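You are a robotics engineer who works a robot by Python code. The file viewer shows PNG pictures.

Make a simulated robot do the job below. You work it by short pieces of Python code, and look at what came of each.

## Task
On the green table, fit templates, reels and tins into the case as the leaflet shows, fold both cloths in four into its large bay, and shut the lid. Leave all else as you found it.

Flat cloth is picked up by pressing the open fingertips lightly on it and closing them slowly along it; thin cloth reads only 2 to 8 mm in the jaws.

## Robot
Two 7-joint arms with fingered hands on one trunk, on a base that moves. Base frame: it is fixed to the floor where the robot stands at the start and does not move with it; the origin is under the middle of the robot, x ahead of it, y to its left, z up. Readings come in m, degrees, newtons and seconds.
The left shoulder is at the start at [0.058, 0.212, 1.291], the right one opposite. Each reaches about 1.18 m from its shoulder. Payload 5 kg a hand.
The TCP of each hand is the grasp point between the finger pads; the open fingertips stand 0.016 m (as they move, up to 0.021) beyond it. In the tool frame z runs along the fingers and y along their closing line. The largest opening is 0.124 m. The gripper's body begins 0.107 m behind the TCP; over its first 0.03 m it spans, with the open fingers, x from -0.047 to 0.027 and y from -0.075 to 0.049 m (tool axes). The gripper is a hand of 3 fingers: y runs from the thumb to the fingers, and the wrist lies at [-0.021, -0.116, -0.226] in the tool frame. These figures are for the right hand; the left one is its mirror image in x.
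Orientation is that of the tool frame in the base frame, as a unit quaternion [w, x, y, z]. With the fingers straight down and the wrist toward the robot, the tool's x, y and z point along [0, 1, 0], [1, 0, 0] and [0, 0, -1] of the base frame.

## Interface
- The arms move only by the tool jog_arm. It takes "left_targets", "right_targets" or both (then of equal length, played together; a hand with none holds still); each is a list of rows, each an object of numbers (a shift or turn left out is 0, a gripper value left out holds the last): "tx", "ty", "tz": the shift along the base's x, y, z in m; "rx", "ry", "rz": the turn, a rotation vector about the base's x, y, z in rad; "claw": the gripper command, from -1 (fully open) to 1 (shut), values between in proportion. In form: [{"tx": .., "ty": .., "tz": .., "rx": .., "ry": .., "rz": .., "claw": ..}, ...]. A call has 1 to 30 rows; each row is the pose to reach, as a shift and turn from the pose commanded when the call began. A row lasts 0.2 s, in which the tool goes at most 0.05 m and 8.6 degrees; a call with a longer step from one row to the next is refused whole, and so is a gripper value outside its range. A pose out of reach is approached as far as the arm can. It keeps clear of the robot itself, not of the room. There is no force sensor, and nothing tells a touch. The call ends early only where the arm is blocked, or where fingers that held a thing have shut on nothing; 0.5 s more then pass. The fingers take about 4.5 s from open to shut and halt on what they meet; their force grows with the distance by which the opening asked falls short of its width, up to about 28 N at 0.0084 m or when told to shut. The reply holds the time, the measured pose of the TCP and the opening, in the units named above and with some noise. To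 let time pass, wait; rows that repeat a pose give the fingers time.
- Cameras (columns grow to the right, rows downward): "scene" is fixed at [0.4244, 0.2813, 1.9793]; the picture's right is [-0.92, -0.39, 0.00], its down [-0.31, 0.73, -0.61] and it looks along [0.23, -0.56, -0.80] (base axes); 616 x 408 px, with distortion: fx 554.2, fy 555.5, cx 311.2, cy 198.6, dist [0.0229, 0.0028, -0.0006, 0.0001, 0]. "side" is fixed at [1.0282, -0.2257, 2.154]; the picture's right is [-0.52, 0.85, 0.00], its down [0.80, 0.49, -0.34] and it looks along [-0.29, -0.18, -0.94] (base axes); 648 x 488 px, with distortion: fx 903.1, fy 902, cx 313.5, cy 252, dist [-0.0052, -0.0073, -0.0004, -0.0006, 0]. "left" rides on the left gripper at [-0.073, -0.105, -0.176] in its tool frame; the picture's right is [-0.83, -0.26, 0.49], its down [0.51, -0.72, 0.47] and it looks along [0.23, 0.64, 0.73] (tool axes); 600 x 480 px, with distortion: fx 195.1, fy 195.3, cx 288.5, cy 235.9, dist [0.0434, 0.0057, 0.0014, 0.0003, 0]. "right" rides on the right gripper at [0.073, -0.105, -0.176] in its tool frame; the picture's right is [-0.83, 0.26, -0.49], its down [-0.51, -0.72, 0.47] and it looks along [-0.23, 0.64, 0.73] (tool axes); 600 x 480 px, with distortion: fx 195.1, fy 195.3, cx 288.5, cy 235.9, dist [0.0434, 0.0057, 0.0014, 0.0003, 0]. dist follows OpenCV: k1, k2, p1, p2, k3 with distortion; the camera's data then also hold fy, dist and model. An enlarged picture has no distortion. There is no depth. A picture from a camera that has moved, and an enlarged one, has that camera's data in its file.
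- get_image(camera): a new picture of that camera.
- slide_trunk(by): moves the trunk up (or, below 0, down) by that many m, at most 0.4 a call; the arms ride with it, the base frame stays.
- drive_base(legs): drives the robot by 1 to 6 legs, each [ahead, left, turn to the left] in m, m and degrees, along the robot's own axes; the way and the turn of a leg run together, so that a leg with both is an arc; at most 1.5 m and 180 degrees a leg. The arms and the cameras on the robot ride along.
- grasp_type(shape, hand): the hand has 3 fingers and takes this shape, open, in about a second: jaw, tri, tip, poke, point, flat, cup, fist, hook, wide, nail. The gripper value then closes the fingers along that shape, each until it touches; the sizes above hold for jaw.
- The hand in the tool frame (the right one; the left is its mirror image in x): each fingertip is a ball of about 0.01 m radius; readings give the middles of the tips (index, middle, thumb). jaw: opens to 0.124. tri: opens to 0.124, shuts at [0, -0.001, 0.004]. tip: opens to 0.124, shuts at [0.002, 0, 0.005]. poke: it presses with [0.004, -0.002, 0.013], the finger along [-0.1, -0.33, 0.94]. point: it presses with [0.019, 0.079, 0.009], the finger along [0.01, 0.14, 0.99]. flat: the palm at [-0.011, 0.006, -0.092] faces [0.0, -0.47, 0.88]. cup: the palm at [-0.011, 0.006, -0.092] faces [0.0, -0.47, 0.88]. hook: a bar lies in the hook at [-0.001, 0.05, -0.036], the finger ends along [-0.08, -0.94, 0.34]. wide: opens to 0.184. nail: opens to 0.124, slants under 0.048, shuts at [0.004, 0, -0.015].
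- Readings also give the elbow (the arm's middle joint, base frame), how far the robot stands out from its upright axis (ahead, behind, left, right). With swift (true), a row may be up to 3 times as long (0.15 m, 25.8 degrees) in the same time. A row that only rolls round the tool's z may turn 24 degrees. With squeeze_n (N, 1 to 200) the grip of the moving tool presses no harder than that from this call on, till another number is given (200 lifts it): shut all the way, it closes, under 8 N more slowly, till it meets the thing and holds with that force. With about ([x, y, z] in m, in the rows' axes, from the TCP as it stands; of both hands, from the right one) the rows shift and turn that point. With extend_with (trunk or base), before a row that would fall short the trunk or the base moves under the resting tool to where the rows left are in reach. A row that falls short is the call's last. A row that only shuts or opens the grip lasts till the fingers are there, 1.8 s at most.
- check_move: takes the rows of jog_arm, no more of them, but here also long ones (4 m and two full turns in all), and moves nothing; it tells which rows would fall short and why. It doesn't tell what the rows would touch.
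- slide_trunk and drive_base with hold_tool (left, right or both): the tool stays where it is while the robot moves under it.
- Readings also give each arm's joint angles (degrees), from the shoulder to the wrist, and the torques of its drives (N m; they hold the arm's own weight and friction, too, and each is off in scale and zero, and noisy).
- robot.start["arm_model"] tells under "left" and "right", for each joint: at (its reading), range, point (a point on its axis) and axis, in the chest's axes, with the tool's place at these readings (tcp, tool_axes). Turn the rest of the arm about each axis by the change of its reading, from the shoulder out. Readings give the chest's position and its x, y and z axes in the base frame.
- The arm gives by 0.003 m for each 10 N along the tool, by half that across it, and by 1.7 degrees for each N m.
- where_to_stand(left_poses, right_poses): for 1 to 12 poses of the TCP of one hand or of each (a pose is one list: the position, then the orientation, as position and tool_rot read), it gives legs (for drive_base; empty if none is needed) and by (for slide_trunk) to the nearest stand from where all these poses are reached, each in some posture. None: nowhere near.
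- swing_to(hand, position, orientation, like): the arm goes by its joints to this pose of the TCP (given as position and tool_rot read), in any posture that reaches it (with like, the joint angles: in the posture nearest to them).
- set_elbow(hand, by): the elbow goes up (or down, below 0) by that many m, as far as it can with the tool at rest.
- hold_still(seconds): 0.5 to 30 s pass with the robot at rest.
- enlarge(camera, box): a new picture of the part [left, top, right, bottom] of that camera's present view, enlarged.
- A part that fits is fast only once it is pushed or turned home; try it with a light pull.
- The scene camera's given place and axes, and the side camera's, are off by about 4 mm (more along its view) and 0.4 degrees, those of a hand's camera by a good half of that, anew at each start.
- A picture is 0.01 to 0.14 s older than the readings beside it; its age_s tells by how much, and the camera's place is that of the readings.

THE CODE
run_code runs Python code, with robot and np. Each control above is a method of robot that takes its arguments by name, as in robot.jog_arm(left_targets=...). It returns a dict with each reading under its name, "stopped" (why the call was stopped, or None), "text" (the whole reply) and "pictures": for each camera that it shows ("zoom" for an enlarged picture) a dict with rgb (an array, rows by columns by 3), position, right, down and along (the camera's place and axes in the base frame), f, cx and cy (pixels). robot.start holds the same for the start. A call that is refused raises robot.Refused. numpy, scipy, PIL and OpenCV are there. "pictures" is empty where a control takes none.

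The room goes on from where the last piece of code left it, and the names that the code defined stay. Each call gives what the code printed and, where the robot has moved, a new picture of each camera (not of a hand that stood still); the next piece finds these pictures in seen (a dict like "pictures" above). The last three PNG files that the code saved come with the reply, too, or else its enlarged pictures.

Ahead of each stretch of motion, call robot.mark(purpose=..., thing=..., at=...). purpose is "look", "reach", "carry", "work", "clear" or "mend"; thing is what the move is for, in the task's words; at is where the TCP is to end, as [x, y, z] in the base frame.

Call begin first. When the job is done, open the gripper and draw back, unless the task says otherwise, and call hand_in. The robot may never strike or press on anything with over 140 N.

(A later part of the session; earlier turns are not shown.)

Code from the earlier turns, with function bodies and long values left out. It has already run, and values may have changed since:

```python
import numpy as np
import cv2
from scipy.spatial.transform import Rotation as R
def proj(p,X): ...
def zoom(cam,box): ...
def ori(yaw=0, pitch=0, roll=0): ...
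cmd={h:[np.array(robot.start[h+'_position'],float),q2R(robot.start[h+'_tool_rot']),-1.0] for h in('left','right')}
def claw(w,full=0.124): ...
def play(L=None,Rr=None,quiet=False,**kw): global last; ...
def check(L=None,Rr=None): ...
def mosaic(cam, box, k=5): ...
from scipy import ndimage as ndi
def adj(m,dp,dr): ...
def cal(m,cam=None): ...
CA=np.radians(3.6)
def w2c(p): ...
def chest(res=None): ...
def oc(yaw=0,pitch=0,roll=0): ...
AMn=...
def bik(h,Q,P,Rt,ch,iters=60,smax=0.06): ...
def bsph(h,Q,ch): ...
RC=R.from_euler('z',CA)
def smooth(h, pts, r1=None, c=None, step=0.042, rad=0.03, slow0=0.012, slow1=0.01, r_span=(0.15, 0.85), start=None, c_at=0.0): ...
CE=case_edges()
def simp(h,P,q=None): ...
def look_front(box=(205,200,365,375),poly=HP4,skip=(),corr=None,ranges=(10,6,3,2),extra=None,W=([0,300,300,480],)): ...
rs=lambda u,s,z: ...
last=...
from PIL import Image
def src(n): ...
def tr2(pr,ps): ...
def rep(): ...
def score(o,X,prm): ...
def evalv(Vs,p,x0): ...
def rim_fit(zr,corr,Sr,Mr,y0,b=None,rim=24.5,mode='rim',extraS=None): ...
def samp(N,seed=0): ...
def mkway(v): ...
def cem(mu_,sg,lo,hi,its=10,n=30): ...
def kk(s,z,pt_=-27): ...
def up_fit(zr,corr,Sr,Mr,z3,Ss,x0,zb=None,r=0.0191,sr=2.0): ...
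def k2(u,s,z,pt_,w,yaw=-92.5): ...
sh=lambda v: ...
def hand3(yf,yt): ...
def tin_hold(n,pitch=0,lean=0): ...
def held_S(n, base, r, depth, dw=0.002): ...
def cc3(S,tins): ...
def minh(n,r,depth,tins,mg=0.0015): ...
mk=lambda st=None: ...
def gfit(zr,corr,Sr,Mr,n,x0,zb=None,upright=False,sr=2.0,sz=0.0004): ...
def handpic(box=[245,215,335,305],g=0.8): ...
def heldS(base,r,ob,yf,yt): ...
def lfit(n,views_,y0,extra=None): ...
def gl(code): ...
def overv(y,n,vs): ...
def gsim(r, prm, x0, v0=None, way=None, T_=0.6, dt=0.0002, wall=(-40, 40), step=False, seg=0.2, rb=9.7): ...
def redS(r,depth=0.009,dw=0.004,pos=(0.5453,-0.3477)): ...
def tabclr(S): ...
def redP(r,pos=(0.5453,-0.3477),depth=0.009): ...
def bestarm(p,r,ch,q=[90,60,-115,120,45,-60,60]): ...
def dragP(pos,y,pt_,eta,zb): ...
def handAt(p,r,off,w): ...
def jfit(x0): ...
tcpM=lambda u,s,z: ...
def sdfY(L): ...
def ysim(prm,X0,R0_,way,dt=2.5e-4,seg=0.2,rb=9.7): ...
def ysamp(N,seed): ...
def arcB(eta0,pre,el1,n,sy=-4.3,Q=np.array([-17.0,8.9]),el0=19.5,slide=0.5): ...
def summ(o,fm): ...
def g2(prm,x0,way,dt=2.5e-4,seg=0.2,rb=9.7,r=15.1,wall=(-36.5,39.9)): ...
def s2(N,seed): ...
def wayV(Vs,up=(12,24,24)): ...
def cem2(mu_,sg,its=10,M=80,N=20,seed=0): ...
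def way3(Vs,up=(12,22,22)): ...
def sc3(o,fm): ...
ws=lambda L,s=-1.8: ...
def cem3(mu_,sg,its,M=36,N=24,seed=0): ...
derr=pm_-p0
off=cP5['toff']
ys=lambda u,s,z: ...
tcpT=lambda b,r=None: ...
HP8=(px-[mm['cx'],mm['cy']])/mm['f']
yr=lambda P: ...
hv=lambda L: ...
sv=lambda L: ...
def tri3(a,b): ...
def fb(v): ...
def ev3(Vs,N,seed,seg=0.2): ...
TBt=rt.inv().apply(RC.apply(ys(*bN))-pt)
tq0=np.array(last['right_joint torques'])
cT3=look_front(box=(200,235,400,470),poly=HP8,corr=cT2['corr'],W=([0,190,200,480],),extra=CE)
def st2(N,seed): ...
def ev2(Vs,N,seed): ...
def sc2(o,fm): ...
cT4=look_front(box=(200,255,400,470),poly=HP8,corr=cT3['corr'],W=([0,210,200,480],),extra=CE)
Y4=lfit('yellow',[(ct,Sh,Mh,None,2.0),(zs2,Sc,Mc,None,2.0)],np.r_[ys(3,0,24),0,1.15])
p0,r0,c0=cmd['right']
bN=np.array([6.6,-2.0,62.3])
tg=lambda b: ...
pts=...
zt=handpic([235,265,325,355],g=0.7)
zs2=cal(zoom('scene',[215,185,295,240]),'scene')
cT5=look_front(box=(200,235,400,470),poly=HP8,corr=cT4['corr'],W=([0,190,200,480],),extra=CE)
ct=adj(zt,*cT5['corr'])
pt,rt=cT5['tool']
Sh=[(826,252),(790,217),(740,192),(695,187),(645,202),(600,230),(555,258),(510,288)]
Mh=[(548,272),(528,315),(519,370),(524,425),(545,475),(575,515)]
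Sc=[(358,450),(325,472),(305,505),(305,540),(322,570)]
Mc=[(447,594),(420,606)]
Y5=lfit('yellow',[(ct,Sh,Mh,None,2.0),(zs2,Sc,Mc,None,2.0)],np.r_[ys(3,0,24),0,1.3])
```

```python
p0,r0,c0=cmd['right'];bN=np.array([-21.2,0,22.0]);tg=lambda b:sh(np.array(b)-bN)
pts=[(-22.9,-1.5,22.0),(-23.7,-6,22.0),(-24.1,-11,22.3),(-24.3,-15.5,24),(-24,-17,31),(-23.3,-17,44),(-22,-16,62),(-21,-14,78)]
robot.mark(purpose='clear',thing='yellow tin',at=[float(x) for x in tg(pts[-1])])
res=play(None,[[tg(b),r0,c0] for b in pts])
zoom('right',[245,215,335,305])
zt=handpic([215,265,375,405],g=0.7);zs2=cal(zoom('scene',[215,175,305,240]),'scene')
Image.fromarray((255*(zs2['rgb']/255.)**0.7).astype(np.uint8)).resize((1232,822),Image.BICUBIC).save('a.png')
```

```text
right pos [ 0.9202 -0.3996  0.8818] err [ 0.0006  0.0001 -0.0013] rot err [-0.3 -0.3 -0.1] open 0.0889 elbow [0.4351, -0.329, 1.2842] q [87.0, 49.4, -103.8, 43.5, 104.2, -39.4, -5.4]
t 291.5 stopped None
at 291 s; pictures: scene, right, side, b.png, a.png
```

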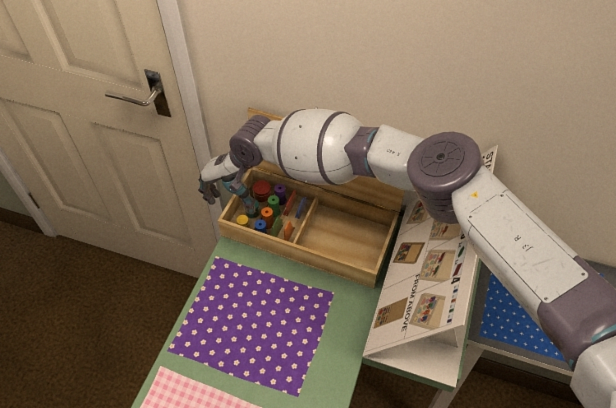

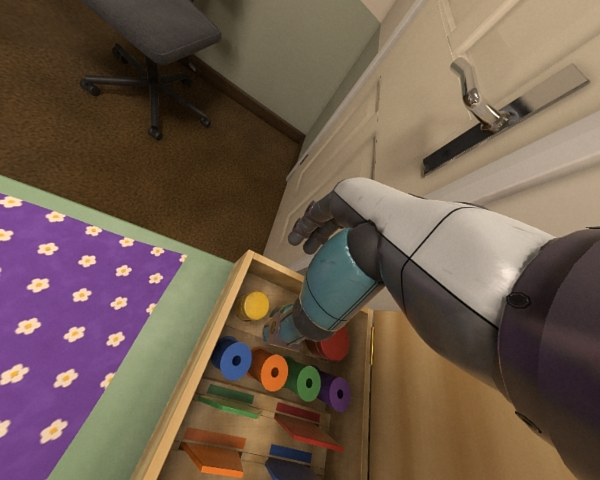

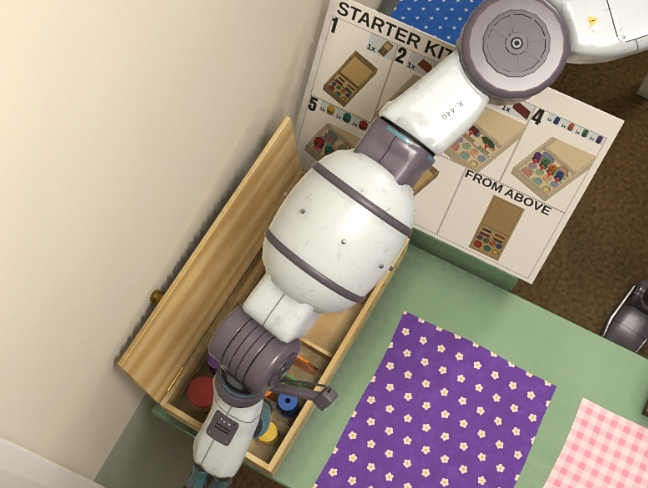

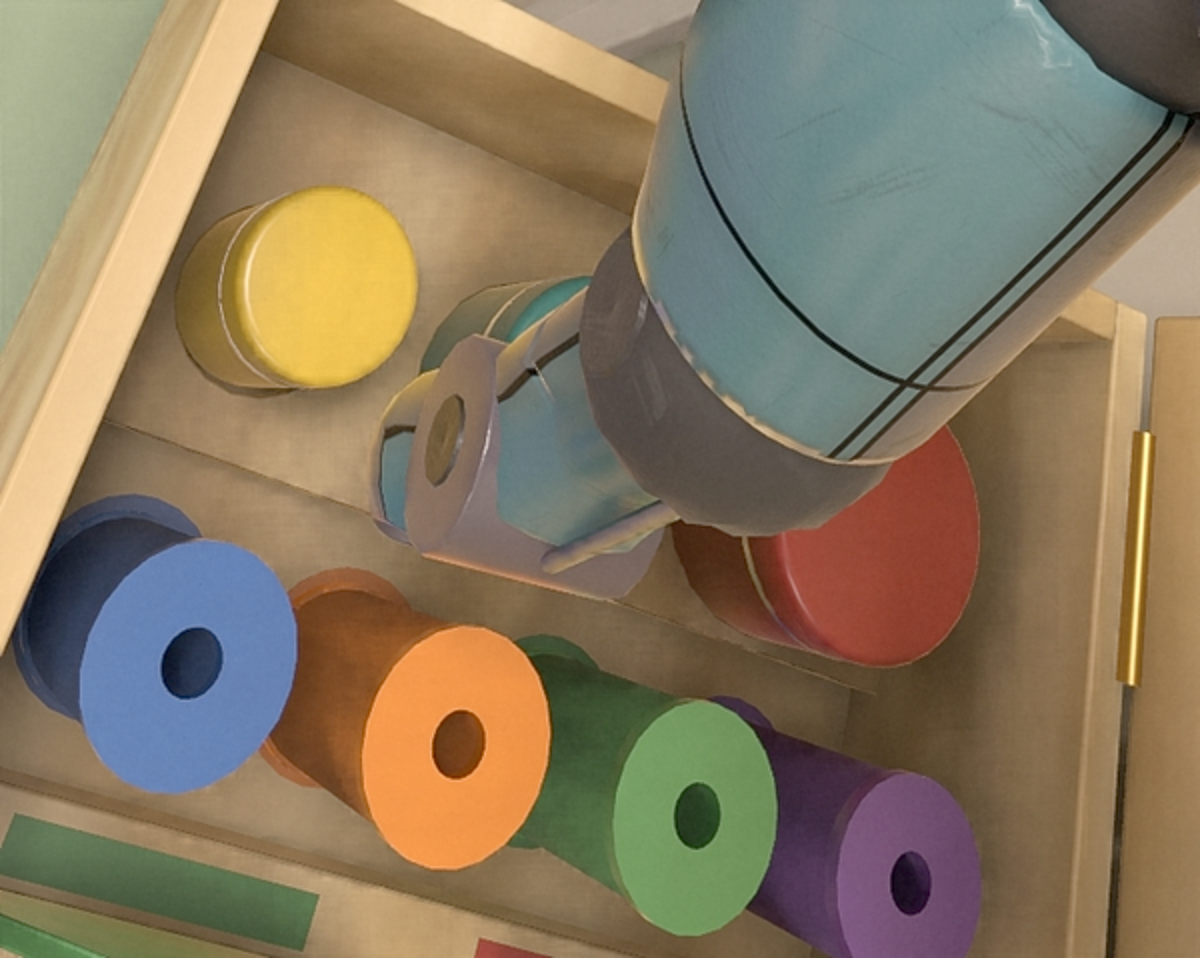

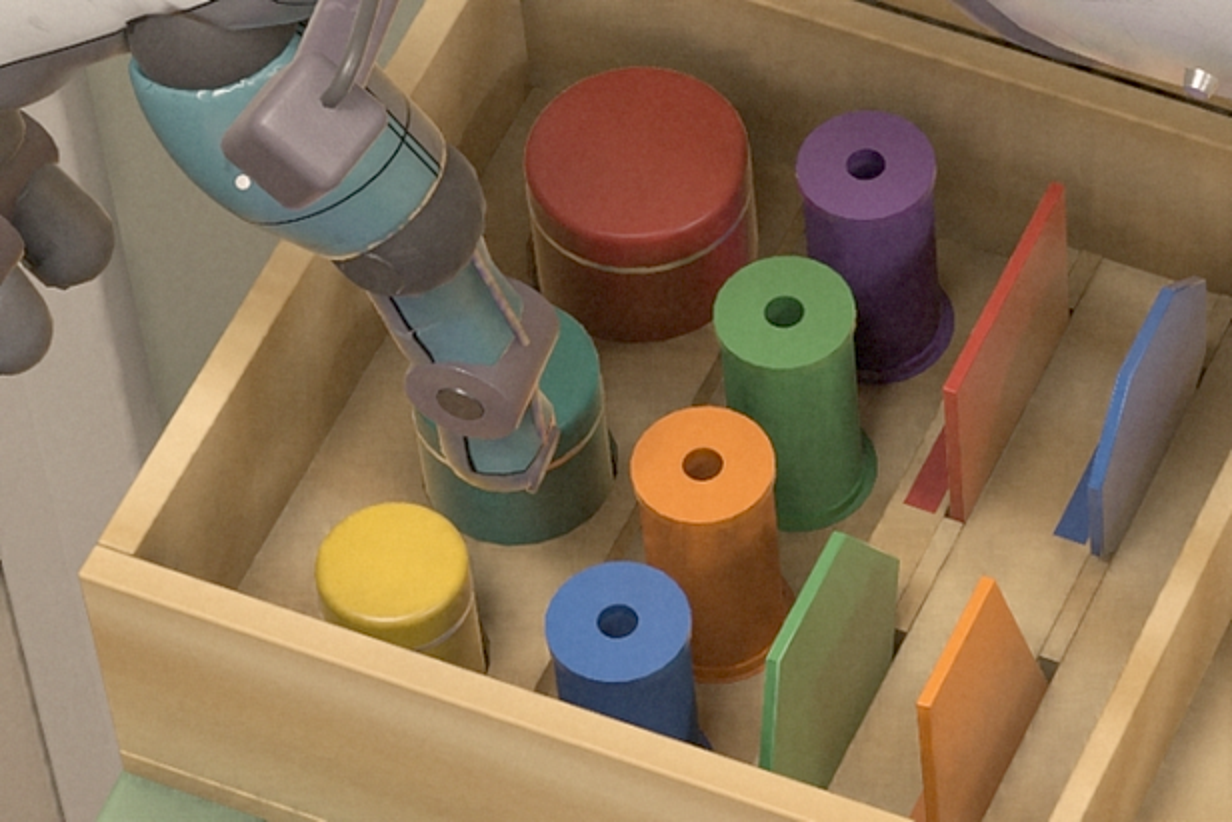

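```python
cT6=look_front(box=(180,235,400,470),poly=HP8,corr=cT5['corr'],W=([0,190,200,480],),extra=CE)
ct=adj(zt,*cT6['corr']);k_=zs2['rgb'].shape[0]*2/822
Y6=lfit('yellow',[(ct,[(325,186),(375,198),(408,235),(417,285),(405,335),(370,373),(320,388),(270,200),(215,226),(183,265),(176,310),(190,355),(225,382)],[(250,220),(225,255),(219,300),(230,342),(262,375)],None,2.0),(zs2,(np.array([(395,503),(345,520),(319,560),(319,595),(440,517),(465,550),(476,610),(484,660)])*[1,k_]).tolist(),(np.array([(470,600),(452,633),(425,647)])*[1,k_]).tolist(),None,2.0)],np.r_[ys(0,0,21),0.1,1.55])
Y7=lfit('red',[(ct,[(950,430),(973,480),(978,540),(965,600),(930,648),(885,667),(840,663),(780,642),(730,625),(690,580),(673,530)],[(745,540),(752,580),(775,620),(810,650)],None,2.0),(zs2,(np.array([(635,68),(575,85),(535,125),(525,170),(530,240),(700,85),(740,125),(752,180),(757,240),(640,340),(600,334),(680,334)])*[1,k_]).tolist(),(np.array([(535,205),(570,250),(630,271),(690,262),(735,228)])*[1,k_]).tolist(),None,2.0)],np.r_[rs(0,0,21),0.1,1.55])
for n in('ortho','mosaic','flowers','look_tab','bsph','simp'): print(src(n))
```

```text
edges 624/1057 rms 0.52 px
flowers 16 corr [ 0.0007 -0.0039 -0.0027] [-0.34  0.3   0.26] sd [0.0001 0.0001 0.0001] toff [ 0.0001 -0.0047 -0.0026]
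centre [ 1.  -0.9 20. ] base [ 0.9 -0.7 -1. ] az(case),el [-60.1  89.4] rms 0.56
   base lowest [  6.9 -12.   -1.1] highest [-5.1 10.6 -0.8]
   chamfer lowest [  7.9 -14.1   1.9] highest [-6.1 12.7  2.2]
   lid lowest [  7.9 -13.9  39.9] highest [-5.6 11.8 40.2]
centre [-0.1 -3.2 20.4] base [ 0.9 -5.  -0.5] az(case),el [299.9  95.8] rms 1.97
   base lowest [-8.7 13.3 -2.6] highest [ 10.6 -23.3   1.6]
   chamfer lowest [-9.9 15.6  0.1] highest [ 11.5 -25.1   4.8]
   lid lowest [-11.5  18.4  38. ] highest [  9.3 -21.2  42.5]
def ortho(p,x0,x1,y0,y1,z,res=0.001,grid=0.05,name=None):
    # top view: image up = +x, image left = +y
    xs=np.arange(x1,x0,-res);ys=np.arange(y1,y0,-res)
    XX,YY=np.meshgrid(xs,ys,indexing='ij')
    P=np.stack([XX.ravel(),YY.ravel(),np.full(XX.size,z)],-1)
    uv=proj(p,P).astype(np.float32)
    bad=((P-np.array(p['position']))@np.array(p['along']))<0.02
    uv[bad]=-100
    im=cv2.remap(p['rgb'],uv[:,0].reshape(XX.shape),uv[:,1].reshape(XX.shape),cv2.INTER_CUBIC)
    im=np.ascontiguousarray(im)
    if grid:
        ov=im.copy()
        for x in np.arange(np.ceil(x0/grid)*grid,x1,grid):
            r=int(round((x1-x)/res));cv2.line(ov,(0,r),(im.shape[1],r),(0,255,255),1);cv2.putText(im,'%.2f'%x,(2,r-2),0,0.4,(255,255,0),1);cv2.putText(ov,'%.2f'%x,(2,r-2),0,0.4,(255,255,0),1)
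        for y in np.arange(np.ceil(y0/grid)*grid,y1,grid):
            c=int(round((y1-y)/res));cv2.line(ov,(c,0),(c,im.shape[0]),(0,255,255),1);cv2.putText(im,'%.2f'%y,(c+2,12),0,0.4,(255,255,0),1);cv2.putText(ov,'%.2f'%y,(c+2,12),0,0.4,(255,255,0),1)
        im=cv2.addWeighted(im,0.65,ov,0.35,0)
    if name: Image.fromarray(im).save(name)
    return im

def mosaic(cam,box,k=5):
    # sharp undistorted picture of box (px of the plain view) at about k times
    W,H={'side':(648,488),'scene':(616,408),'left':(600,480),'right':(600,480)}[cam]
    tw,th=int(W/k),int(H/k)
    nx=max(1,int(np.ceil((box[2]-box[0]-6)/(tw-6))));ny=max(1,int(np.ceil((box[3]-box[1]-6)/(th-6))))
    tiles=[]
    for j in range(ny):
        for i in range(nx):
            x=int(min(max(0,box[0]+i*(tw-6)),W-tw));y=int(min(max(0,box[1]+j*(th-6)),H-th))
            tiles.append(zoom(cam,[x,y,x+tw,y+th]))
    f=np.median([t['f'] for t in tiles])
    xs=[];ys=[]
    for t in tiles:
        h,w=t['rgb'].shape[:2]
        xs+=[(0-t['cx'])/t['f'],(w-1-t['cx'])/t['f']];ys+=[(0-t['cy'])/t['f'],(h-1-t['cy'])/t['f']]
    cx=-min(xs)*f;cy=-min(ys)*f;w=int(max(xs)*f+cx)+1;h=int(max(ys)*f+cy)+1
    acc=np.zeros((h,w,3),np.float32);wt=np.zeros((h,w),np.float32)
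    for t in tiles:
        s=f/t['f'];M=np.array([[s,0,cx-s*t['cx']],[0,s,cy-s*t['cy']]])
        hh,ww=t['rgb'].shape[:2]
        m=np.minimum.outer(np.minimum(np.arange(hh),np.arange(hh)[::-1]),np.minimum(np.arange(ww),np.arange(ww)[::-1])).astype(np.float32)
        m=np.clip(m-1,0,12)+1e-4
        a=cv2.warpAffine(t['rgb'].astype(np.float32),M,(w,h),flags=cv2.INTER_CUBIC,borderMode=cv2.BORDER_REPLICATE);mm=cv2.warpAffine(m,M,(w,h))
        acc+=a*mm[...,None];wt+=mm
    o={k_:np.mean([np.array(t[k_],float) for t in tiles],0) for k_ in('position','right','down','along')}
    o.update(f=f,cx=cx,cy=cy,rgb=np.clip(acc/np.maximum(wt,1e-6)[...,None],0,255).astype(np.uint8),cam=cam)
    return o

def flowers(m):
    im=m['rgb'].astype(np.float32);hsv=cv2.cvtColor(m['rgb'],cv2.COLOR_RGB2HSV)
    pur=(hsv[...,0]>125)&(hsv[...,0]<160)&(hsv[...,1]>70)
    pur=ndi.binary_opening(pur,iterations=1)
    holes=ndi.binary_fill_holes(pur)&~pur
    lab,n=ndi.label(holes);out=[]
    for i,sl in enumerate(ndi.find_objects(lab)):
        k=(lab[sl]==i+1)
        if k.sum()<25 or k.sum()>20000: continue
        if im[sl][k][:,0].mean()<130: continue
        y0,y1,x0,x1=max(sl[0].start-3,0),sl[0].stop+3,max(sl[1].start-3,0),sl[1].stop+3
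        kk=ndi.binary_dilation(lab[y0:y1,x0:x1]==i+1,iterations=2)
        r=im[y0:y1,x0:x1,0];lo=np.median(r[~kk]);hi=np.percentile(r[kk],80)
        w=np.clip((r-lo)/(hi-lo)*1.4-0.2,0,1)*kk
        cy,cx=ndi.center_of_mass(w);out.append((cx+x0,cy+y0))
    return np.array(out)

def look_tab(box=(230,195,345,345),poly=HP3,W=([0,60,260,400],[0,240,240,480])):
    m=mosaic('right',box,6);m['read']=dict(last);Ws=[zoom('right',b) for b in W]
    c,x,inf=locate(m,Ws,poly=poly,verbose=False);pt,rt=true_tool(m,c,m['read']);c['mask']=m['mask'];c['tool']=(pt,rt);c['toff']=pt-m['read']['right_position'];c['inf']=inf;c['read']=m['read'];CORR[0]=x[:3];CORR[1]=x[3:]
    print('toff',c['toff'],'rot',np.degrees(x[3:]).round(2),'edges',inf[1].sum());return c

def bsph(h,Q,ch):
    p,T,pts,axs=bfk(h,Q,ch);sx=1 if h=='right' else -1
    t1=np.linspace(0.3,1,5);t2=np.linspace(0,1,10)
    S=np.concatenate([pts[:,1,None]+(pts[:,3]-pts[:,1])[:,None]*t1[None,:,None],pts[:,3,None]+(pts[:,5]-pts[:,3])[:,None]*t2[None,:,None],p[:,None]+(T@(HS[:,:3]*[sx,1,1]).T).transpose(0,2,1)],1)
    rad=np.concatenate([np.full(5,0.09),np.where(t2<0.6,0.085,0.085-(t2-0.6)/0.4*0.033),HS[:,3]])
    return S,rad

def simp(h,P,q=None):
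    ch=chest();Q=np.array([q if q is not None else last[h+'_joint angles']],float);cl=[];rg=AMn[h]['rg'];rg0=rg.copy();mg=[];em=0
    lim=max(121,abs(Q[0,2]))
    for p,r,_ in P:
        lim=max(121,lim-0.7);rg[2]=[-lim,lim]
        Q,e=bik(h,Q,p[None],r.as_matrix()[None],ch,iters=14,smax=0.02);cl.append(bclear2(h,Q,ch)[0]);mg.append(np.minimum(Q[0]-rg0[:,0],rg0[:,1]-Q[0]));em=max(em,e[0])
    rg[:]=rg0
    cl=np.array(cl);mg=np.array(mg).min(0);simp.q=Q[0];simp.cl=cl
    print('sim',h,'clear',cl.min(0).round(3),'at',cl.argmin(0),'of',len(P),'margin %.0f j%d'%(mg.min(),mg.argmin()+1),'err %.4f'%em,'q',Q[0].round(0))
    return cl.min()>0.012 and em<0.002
at 291 s; pictures: 1121_zoom.png, 1122_zoom.png, 1123_zoom.png
```

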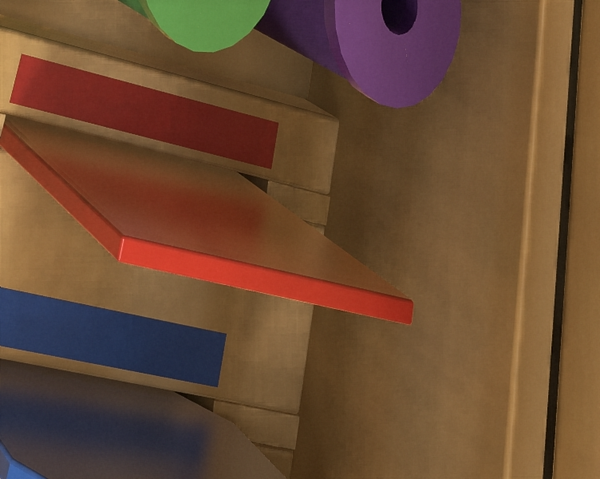

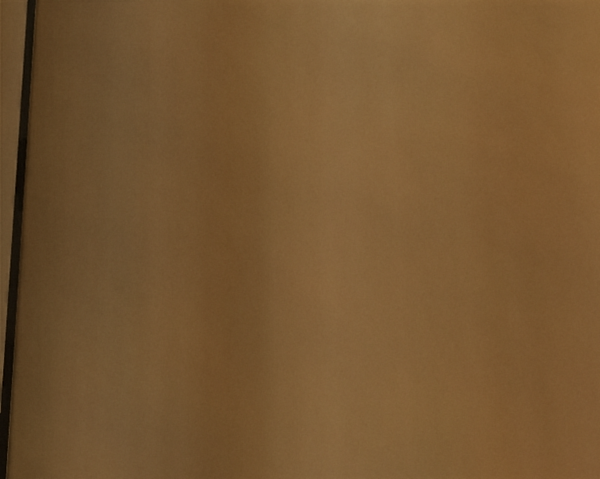

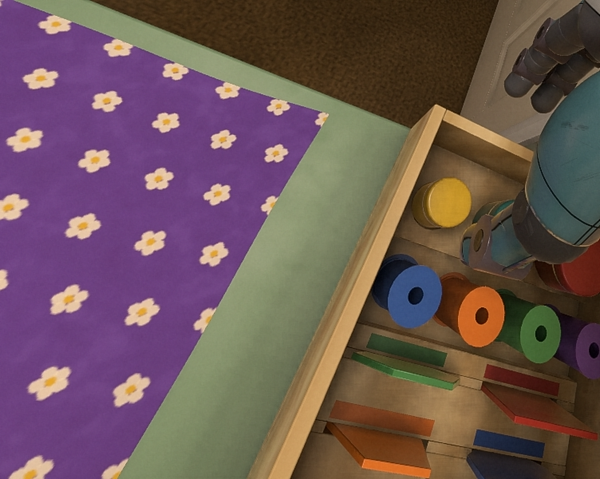

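```python
Y7=lfit('red',[(ct,[(950,430),(973,480),(978,540),(965,600),(930,648),(885,667),(840,663),(780,642)],[(745,540),(752,580),(775,620),(810,650)],None,2.0),(zs2,(np.array([(635,68),(575,85),(535,125),(525,170),(530,240),(700,85),(740,125),(752,180),(757,240)])*[1,k_]).tolist(),(np.array([(535,205),(570,250),(630,271),(690,262),(735,228)])*[1,k_]).tolist(),None,2.0)],np.r_[rs(0,0,21),0.1,1.55])
msd=cal(mosaic('side',(100,180,648,488),3),'side');msc=cal(mosaic('scene',(110,170,480,408),3),'scene')
def ouv(c,u0,u1,v0,v1,z,res=0.0008,grid=0.05,name=None):
    us=np.arange(u1,u0,-res);vs=np.arange(v1,v0,-res);A,B=np.meshgrid(us,vs,indexing='ij');P=RC.apply(np.stack([A.ravel(),B.ravel(),np.full(A.size,z)],-1))
    uv=proj(c,P).astype(np.float32);uv[((P-np.array(c['position']))@np.array(c['along']))<0.02]=-100
    im=np.ascontiguousarray(cv2.remap(c['rgb'],uv[:,0].reshape(A.shape),uv[:,1].reshape(A.shape),cv2.INTER_CUBIC))
    if grid:
        ov=im.copy()
        for x in np.arange(np.ceil(u0/grid)*grid,u1,grid):
            r=int(round((u1-x)/res));cv2.line(ov,(0,r),(im.shape[1],r),(0,255,255),1)
            for I_ in(im,ov): cv2.putText(I_,'%.2f'%x,(2,r-2),0,0.4,(255,255,0),1)
        for y in np.arange(np.ceil(v0/grid)*grid,v1,grid):
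            c_=int(round((v1-y)/res));cv2.line(ov,(c_,0),(c_,im.shape[0]),(0,255,255),1)
            for I_ in(im,ov): cv2.putText(I_,'%.2f'%y,(c_+2,12),0,0.4,(255,255,0),1)
        im=cv2.addWeighted(im,0.7,ov,0.3,0)
    if name: Image.fromarray(im).save(name)
    return im
ouv(msd,0.42,0.97,-0.66,0.30,0.7985,name='a.png');ouv(msc,0.42,0.97,-0.66,0.30,0.7985,name='b.png')
Image.fromarray(robot.get_image(camera='left')['pictures']['left']['rgb']).resize((1200,960),Image.BICUBIC).save('c.png')
```

```text
centre [-0.8 -0.8 21. ] base [-0.1 -0.2 -0. ] az(case),el [37.8 92.4] rms 0.93
   base lowest [-16.5 -12.9  -0.9] highest [16.4 12.5  0.8]
   chamfer lowest [-18.4 -14.4   2. ] highest [18.1 13.8  3.9]
   lid lowest [-19.2 -15.   40. ] highest [16.4 12.5 41.9]
at 291 s; pictures: a.png, b.png, c.png
```

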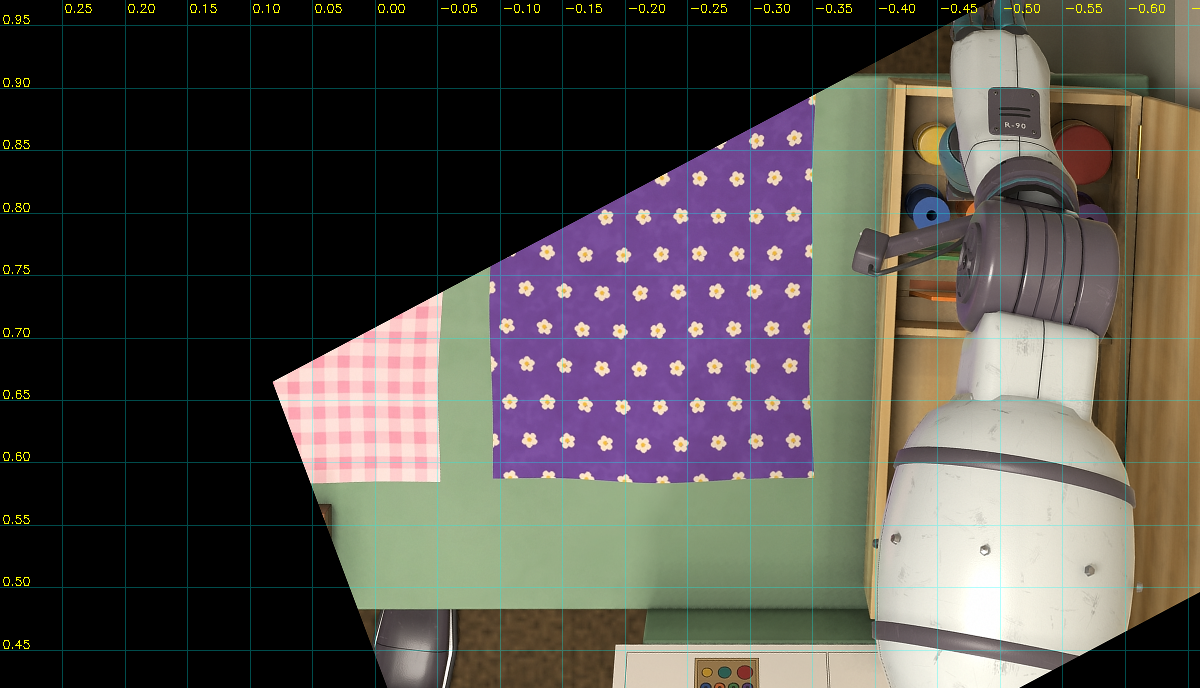

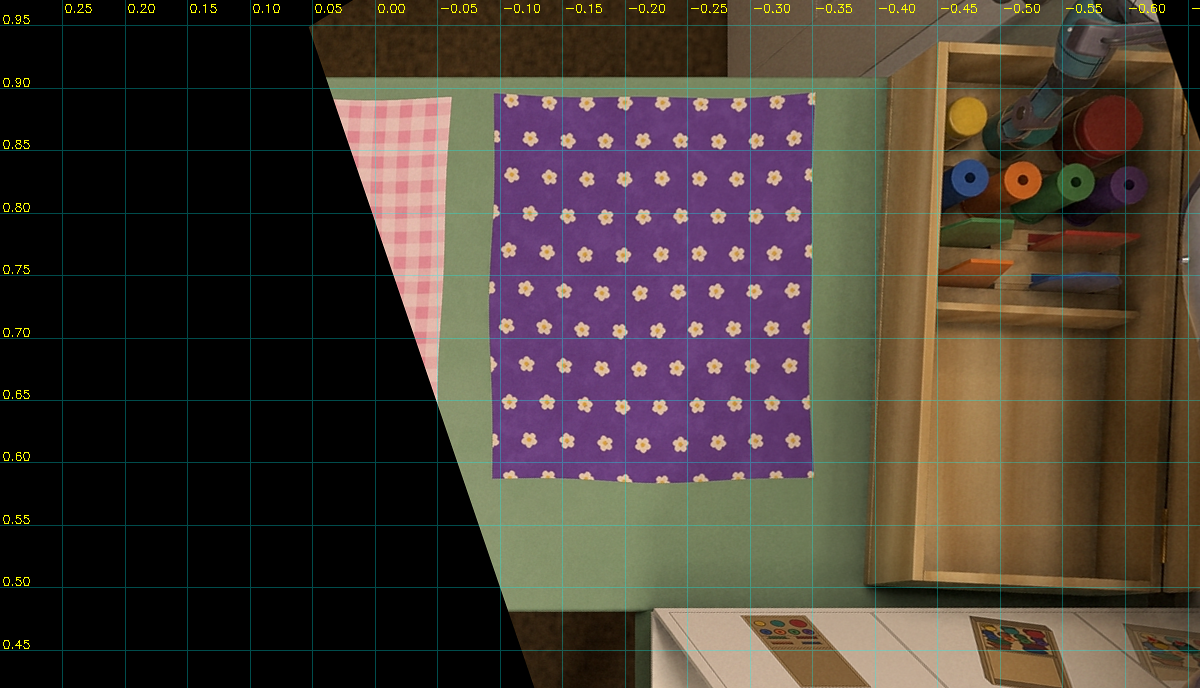

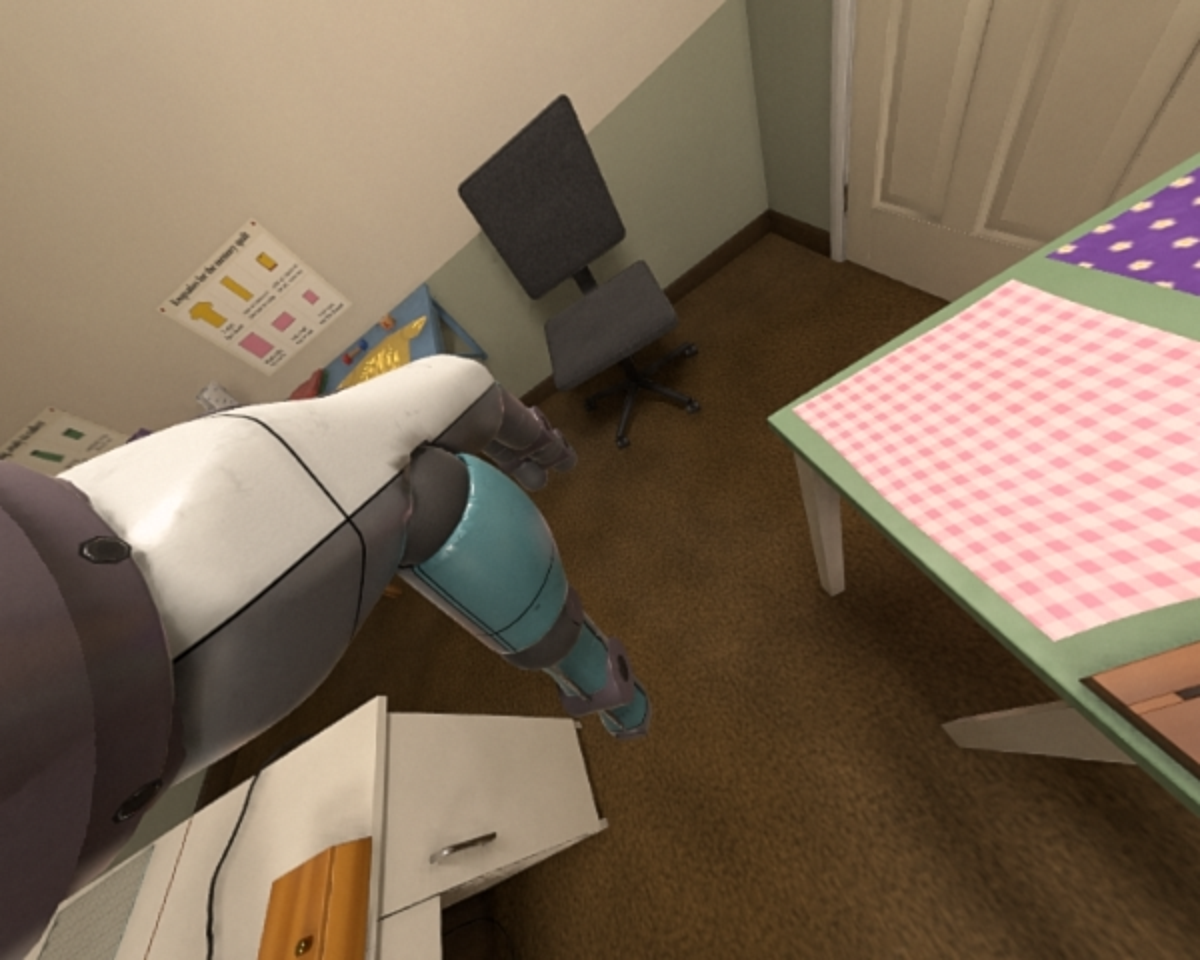

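```python
mh=mosaic('right',(0,170,215,480),5);mh=adj(mh,*cT6['corr'])
im=ouv(mh,0.70,0.92,-0.37,-0.10,0.7988,res=0.00025,grid=0.02,name='a.png')
ml=mosaic('left',(380,90,600,340),5);ml['position']=np.array(ml['position'])+[0.0025,0.0044,0.0004]
ouv(ml,0.47,0.93,-0.12,0.25,0.7988,res=0.0005,grid=0.05,name='b.png')
m6=cal(mosaic('side',(310,300,570,488),5),'side')
def edge_prof(c,p0,p1,w=0.008,res=0.0002,ch=1):
    p0,p1=np.array(p0),np.array(p1);L=np.linalg.norm(p1-p0);d=(p1-p0)/L;n=np.array([-d[1],d[0]]);t=np.arange(0,L,0.001);s=np.arange(-w,w,res)
    P=p0+t[:,None,None]*d+s[None,:,None]*n;P=RC.apply(np.c_[P.reshape(-1,2),np.full(P.size//2,0.7988)]);uv=proj(c,P).astype(np.float32)
    I_=cv2.remap(c['rgb'],uv[:,0].reshape(len(t),-1),uv[:,1].reshape(len(t),-1),cv2.INTER_CUBIC).astype(float);g=(I_[...,1]-0.5*I_[...,0]-0.5*I_[...,2])
    a,b=g[:,:6].mean(1),g[:,-6:].mean(1);tabfirst=a.mean()>b.mean();g=g if tabfirst else g[:,::-1];thr=g[:,:6].mean(1,keepdims=True)*0.4;k=(g<thr).argmax(1);e=(s if tabfirst else s[::-1])[k];return t,ndi.median_filter(e,3)
from PIL import ImageDraw
I_=Image.new('RGB',(1300,600),'white');D_=ImageDraw.Draw(I_)
for j,(c,a,b) in enumerate([(m6,(0.586,-0.349),(0.586,-0.096)),(m6,(0.589,-0.350),(0.89,-0.350)),(mh,(0.70,-0.350),(0.893,-0.350))]):
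    t,e=edge_prof(c,a,b);D_.line([(float(20+x*4000),float(100+200*j-y*25000)) for x,y in zip(t,e)],fill='black')
for x in range(0,320,20): D_.line([(20+x*4,0),(20+x*4,600)],fill=(200,200,255));D_.text((22+x*4,2),str(x),fill='blue')
I_.save('c.png')
```

```text
at 291 s; pictures: a.png, b.png, c.png
```

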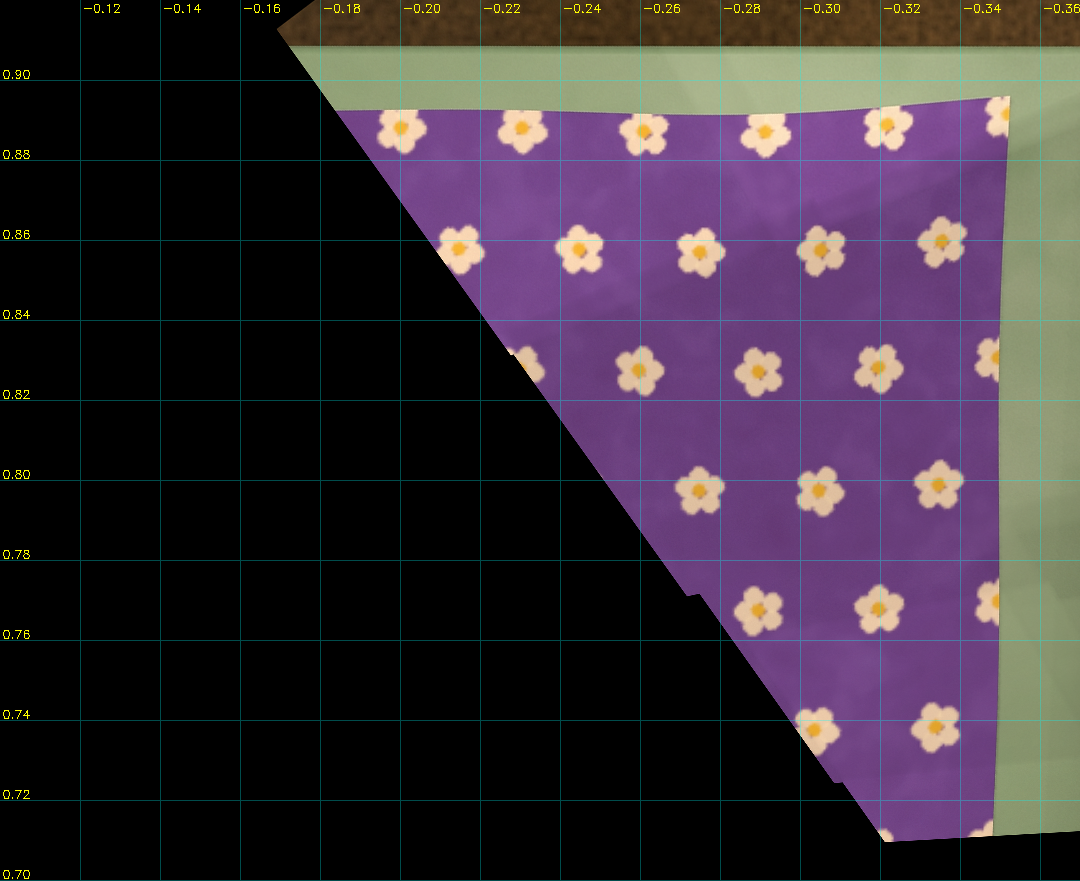

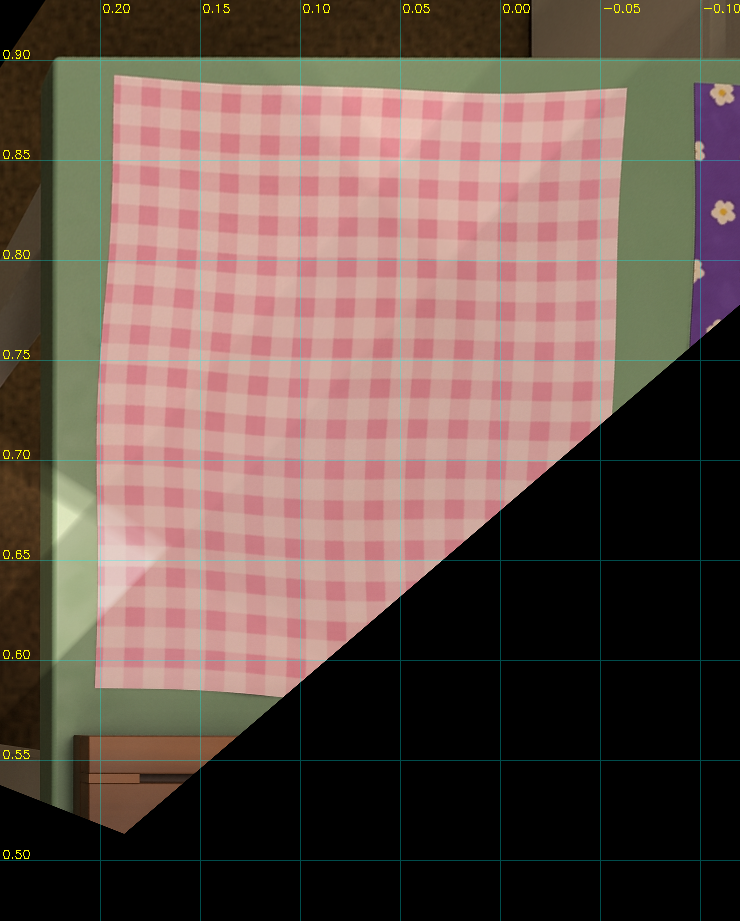

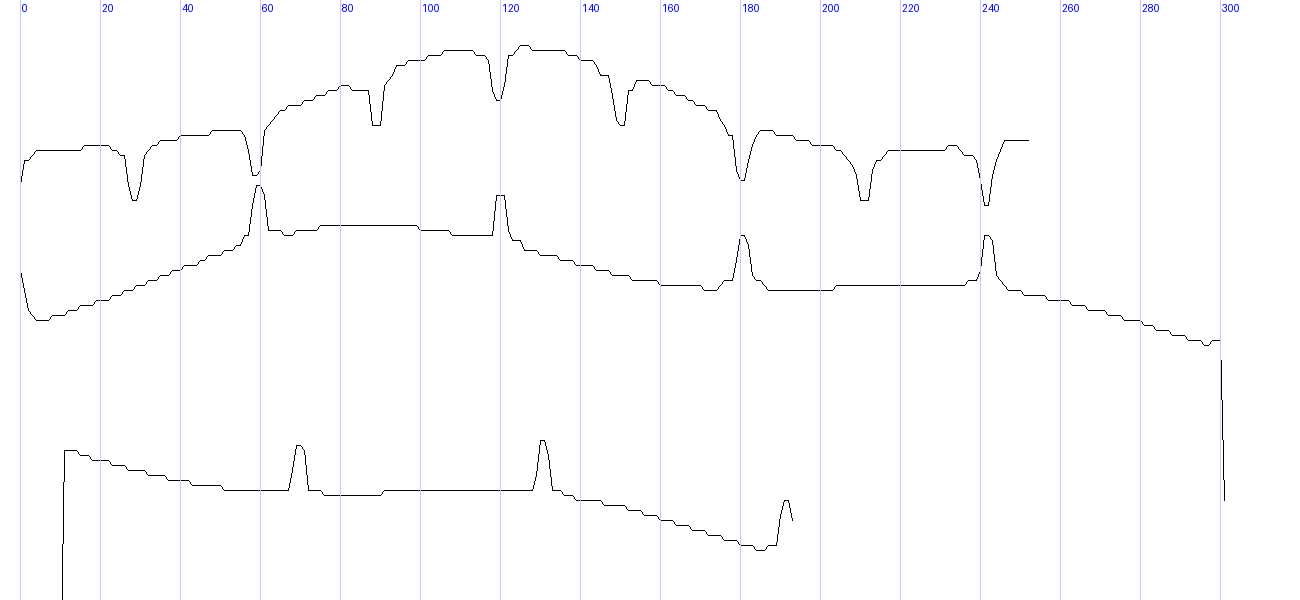

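```python
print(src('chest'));print(AMn['right']['rg'].tolist(),AMn['left']['rg'].tolist());print(chest())
print(cmd['left'][0],cmd['left'][1].as_quat(),last['left_joint angles'], (cmd['left'][1]*oc(0).inv()).as_euler('zyx',degrees=True))
cpos=lambda u,v,z:RC.apply([u,v,z])
def foldrows(v,yaw,um=0.742,u0=0.645,pitch=32,start=None,h='right'):
    r0_=oc(yaw,0.8);r1=R.from_euler('z',CA)*R.from_euler('y',pitch,degrees=True)*ori(yaw)
    st=[cpos(um,v,0.816),r0_,1.0]
    a=smooth(h,[cpos(um-0.01,v,0.86),cpos(u0,v,0.96)],r1=R.from_rotvec((r1*r0_.inv()).as_rotvec()*0.6)*r0_,start=st,step=0.025)
    b=smooth(h,[cpos(u0+0.145,v,0.826)],r1=r1,start=a[-1],step=0.02);return [st]+a+b
for vR,vL in((-0.321,-0.119),(-0.028,0.173)):
  for yR,yL in((0,-20),(8,-12),(-8,-28)):
    print(vR,yR,yL)
    for h,v,y in(('right',vR,yR),('left',vL,yL)):
        F=foldrows(v,y,h=h);ap=smooth(h,[F[0][0]+[0,0,0.12],F[0][0]],r1=F[0][1]);simp(h,ap+F)
```

```text
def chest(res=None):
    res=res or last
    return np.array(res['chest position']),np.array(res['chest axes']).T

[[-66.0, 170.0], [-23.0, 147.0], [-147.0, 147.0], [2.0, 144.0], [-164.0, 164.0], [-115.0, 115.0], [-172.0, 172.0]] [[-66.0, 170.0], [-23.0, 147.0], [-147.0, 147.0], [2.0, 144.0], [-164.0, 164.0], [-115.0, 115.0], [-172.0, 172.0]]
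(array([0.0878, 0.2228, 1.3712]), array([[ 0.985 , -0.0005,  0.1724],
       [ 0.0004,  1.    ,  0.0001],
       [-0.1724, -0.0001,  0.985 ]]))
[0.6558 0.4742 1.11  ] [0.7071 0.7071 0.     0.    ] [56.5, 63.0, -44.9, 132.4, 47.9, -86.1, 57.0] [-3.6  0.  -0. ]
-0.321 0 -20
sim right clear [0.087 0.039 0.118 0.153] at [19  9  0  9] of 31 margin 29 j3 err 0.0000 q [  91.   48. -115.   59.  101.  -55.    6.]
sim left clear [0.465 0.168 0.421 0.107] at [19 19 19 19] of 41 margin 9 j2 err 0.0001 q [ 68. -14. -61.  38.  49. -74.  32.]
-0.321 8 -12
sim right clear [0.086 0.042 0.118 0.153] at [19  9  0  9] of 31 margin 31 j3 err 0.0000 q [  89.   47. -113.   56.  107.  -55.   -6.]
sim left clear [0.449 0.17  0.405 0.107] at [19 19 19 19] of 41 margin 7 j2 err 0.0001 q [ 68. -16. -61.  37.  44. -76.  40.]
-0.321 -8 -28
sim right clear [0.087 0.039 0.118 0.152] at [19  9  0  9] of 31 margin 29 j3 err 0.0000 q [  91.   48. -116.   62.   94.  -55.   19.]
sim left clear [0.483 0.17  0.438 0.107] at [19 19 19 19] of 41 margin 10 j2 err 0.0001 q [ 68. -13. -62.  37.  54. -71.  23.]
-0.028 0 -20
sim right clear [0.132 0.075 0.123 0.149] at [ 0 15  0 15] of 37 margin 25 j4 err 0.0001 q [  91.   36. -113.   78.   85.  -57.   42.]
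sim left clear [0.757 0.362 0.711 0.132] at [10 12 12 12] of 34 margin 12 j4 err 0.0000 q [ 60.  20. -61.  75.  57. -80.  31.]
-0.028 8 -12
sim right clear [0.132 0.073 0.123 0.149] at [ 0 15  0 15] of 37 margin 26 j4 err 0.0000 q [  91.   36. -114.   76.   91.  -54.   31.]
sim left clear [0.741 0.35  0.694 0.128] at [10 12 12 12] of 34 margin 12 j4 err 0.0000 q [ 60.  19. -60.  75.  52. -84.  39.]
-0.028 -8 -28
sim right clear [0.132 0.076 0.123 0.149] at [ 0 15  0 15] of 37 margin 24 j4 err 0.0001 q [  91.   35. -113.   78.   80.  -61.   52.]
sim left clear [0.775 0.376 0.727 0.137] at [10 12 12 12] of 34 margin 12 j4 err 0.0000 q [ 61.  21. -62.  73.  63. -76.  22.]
at 291 s; pictures: none, as the robot has not moved
```

```python
def both_clear(L,Rr,qL=None,qR=None):
    ch=chest();n=max(len(L),len(Rr));L=L+[L[-1]]*(n-len(L));Rr=Rr+[Rr[-1]]*(n-len(Rr));Q={h:np.array([q if q is not None else last[h+'_joint angles']],float) for h,q in(('left',qL),('right',qR))};out=[]
    for a,b in zip(L,Rr):
        S={}
        for h,(p,r,_) in(('left',a),('right',b)):
            Q[h],e=bik(h,Q[h],p[None],r.as_matrix()[None],ch,iters=14,smax=0.02);s,rad=bsph(h,Q[h],ch);rad=rad.copy();rad[5:15]=[0.085,0.082,0.08,0.078,0.077,0.075,0.072,0.062,0.05,0.054];S[h]=(s[0],rad)
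        D=np.linalg.norm(S['left'][0][:,None]-S['right'][0][None],axis=2)-S['left'][1][:,None]-S['right'][1][None];out.append((D.min(),*np.unravel_index(D.argmin(),D.shape)))
    out=np.array(out);i=out[:,0].argmin();print('arms apart %.3f at row %d spheres'%(out[i,0],i),out[i,1:]);return out
def padto(a,n): return a+[a[-1]]*(n-len(a))
for yR,yL in((0,-20),(5,-12),(10,-10)):
    FR=foldrows(-0.321,yR);FL=foldrows(-0.119,yL,h='left')
    aR=smooth('right',[cmd['right'][0]+[-0.01,0.005,0.05],FR[0][0]+[0.03,0,0.11],FR[0][0]],r1=FR[0][1]);aL=smooth('left',[FL[0][0]+[0,0.08,0.13],FL[0][0]],r1=FL[0][1]);n=max(len(aR),len(aL))
    both_clear(padto(aL,n)+FL,padto(aR,n)+FR)
    if yR==5: check(padto(aL,n)+FL,padto(aR,n)+FR)
```

```text
arms apart 0.053 at row 20 spheres [20. 20.]
arms apart 0.044 at row 20 spheres [20. 20.]
every row is in reach
left fingertips at the last pose, as now bent (base frame): [[0.853, -0.09, 0.786], [0.856, -0.066, 0.782], [0.735, -0.059, 0.861]]
right fingertips at the last pose, as now bent (base frame): [[0.85, -0.256, 0.792], [0.854, -0.279, 0.79], [0.761, -0.279, 0.85]]
arms apart 0.050 at row 20 spheres [20. 20.]
at 291 s; pictures: scene, side
```

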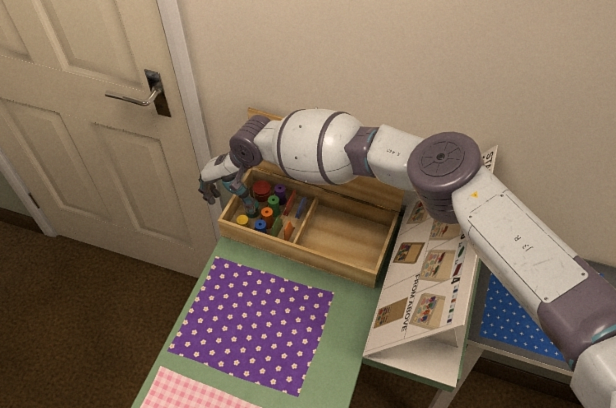

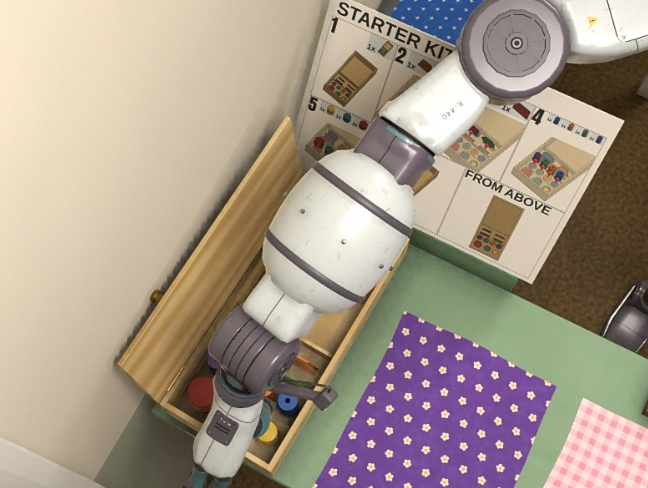

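```python
wP=0.05;yR,yL=6,-11
rR,rL=oc(yR,0.8),oc(yL,0.8)
HR=cpos(0.742,-0.321,0.8255)-np.array([0.001,-0.004,-0.0025])+[0,0,0.002];HL=cpos(0.742,-0.119,0.8255)-np.array([0.002,0.004,0.0])+[0,0,0.002]
p0=cmd['right'][0]
aR=smooth('right',[p0+[-0.005,0.02,0.05],HR+[0.04,-0.005,0.10],HR],r1=rR,c=claw(wP),step=0.022,rad=0.05,slow1=0.008)
aL=smooth('left',[HL+[-0.005,0.07,0.11],HL],r1=rL,c=claw(wP),step=0.045,rad=0.06,slow1=0.008);print(len(aR),len(aL))
mn=[]
for i,(p,r_,c) in enumerate(aR):
    for lag in(0,0.5): w=np.clip(0.089-0.0276*(0.2*(i+1)-lag),wP,0.089);mn.append(cc3(handAt(p+derr,r_,off,w),[]))
print(min(mn));n=max(len(aR),len(aL));both_clear(aL,aR);ok=simp('right',aR)&simp('left',aL)
if ok and min(mn)[0]>0.006:
    robot.mark(purpose='reach',thing='purple cloth',at=[float(x) for x in HR-[0,0,0.014]])
    res=play(aL,aR)
    print(last['right_fingertips'],last['left_fingertips'])
```

```text
15 18
(np.float64(0.026816914693846103), 'far')
arms apart 0.036 at row 17 spheres [20. 20.]
sim right clear [0.108 0.044 0.116 0.166] at [10 14  0 14] of 15 margin 32 j3 err 0.0000 q [  89.   68. -115.   90.   62.  -21.   33.]
sim left clear [0.443 0.174 0.401 0.112] at [17 17 17 17] of 18 margin 12 j4 err 0.0001 q [ 59.  -3. -76.  74.  13. -77.  67.]
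left pos [ 0.7463 -0.0774  0.8259] err [ 0.0003 -0.0012 -0.0016] rot err [ 0.   0.1 -0.1] open 0.05 elbow [0.4901, 0.375, 1.084] q [62.8, -2.9, -81.0, 73.9, 17.4, -75.5, 71.3]
right pos [ 0.7593 -0.2702  0.8268] err [-0.0004 -0.0004 -0.0032] rot err [ 0.1 -0.3 -0.3] open 0.05 elbow [0.3072, -0.4218, 1.3099] q [87.9, 68.4, -113.8, 89.6, 60.3, -21.1, 34.9]
t 296.3 stopped None
[[0.0086, 0.034, 0.0047], [-0.0154, 0.0348, 0.005], [-0.0004, -0.0359, 0.003]] [[-0.0081, 0.0354, 0.0046], [0.0146, 0.0346, 0.0047], [-0.0002, -0.0362, 0.0034]]
at 296 s; pictures: scene, right, left, side
```

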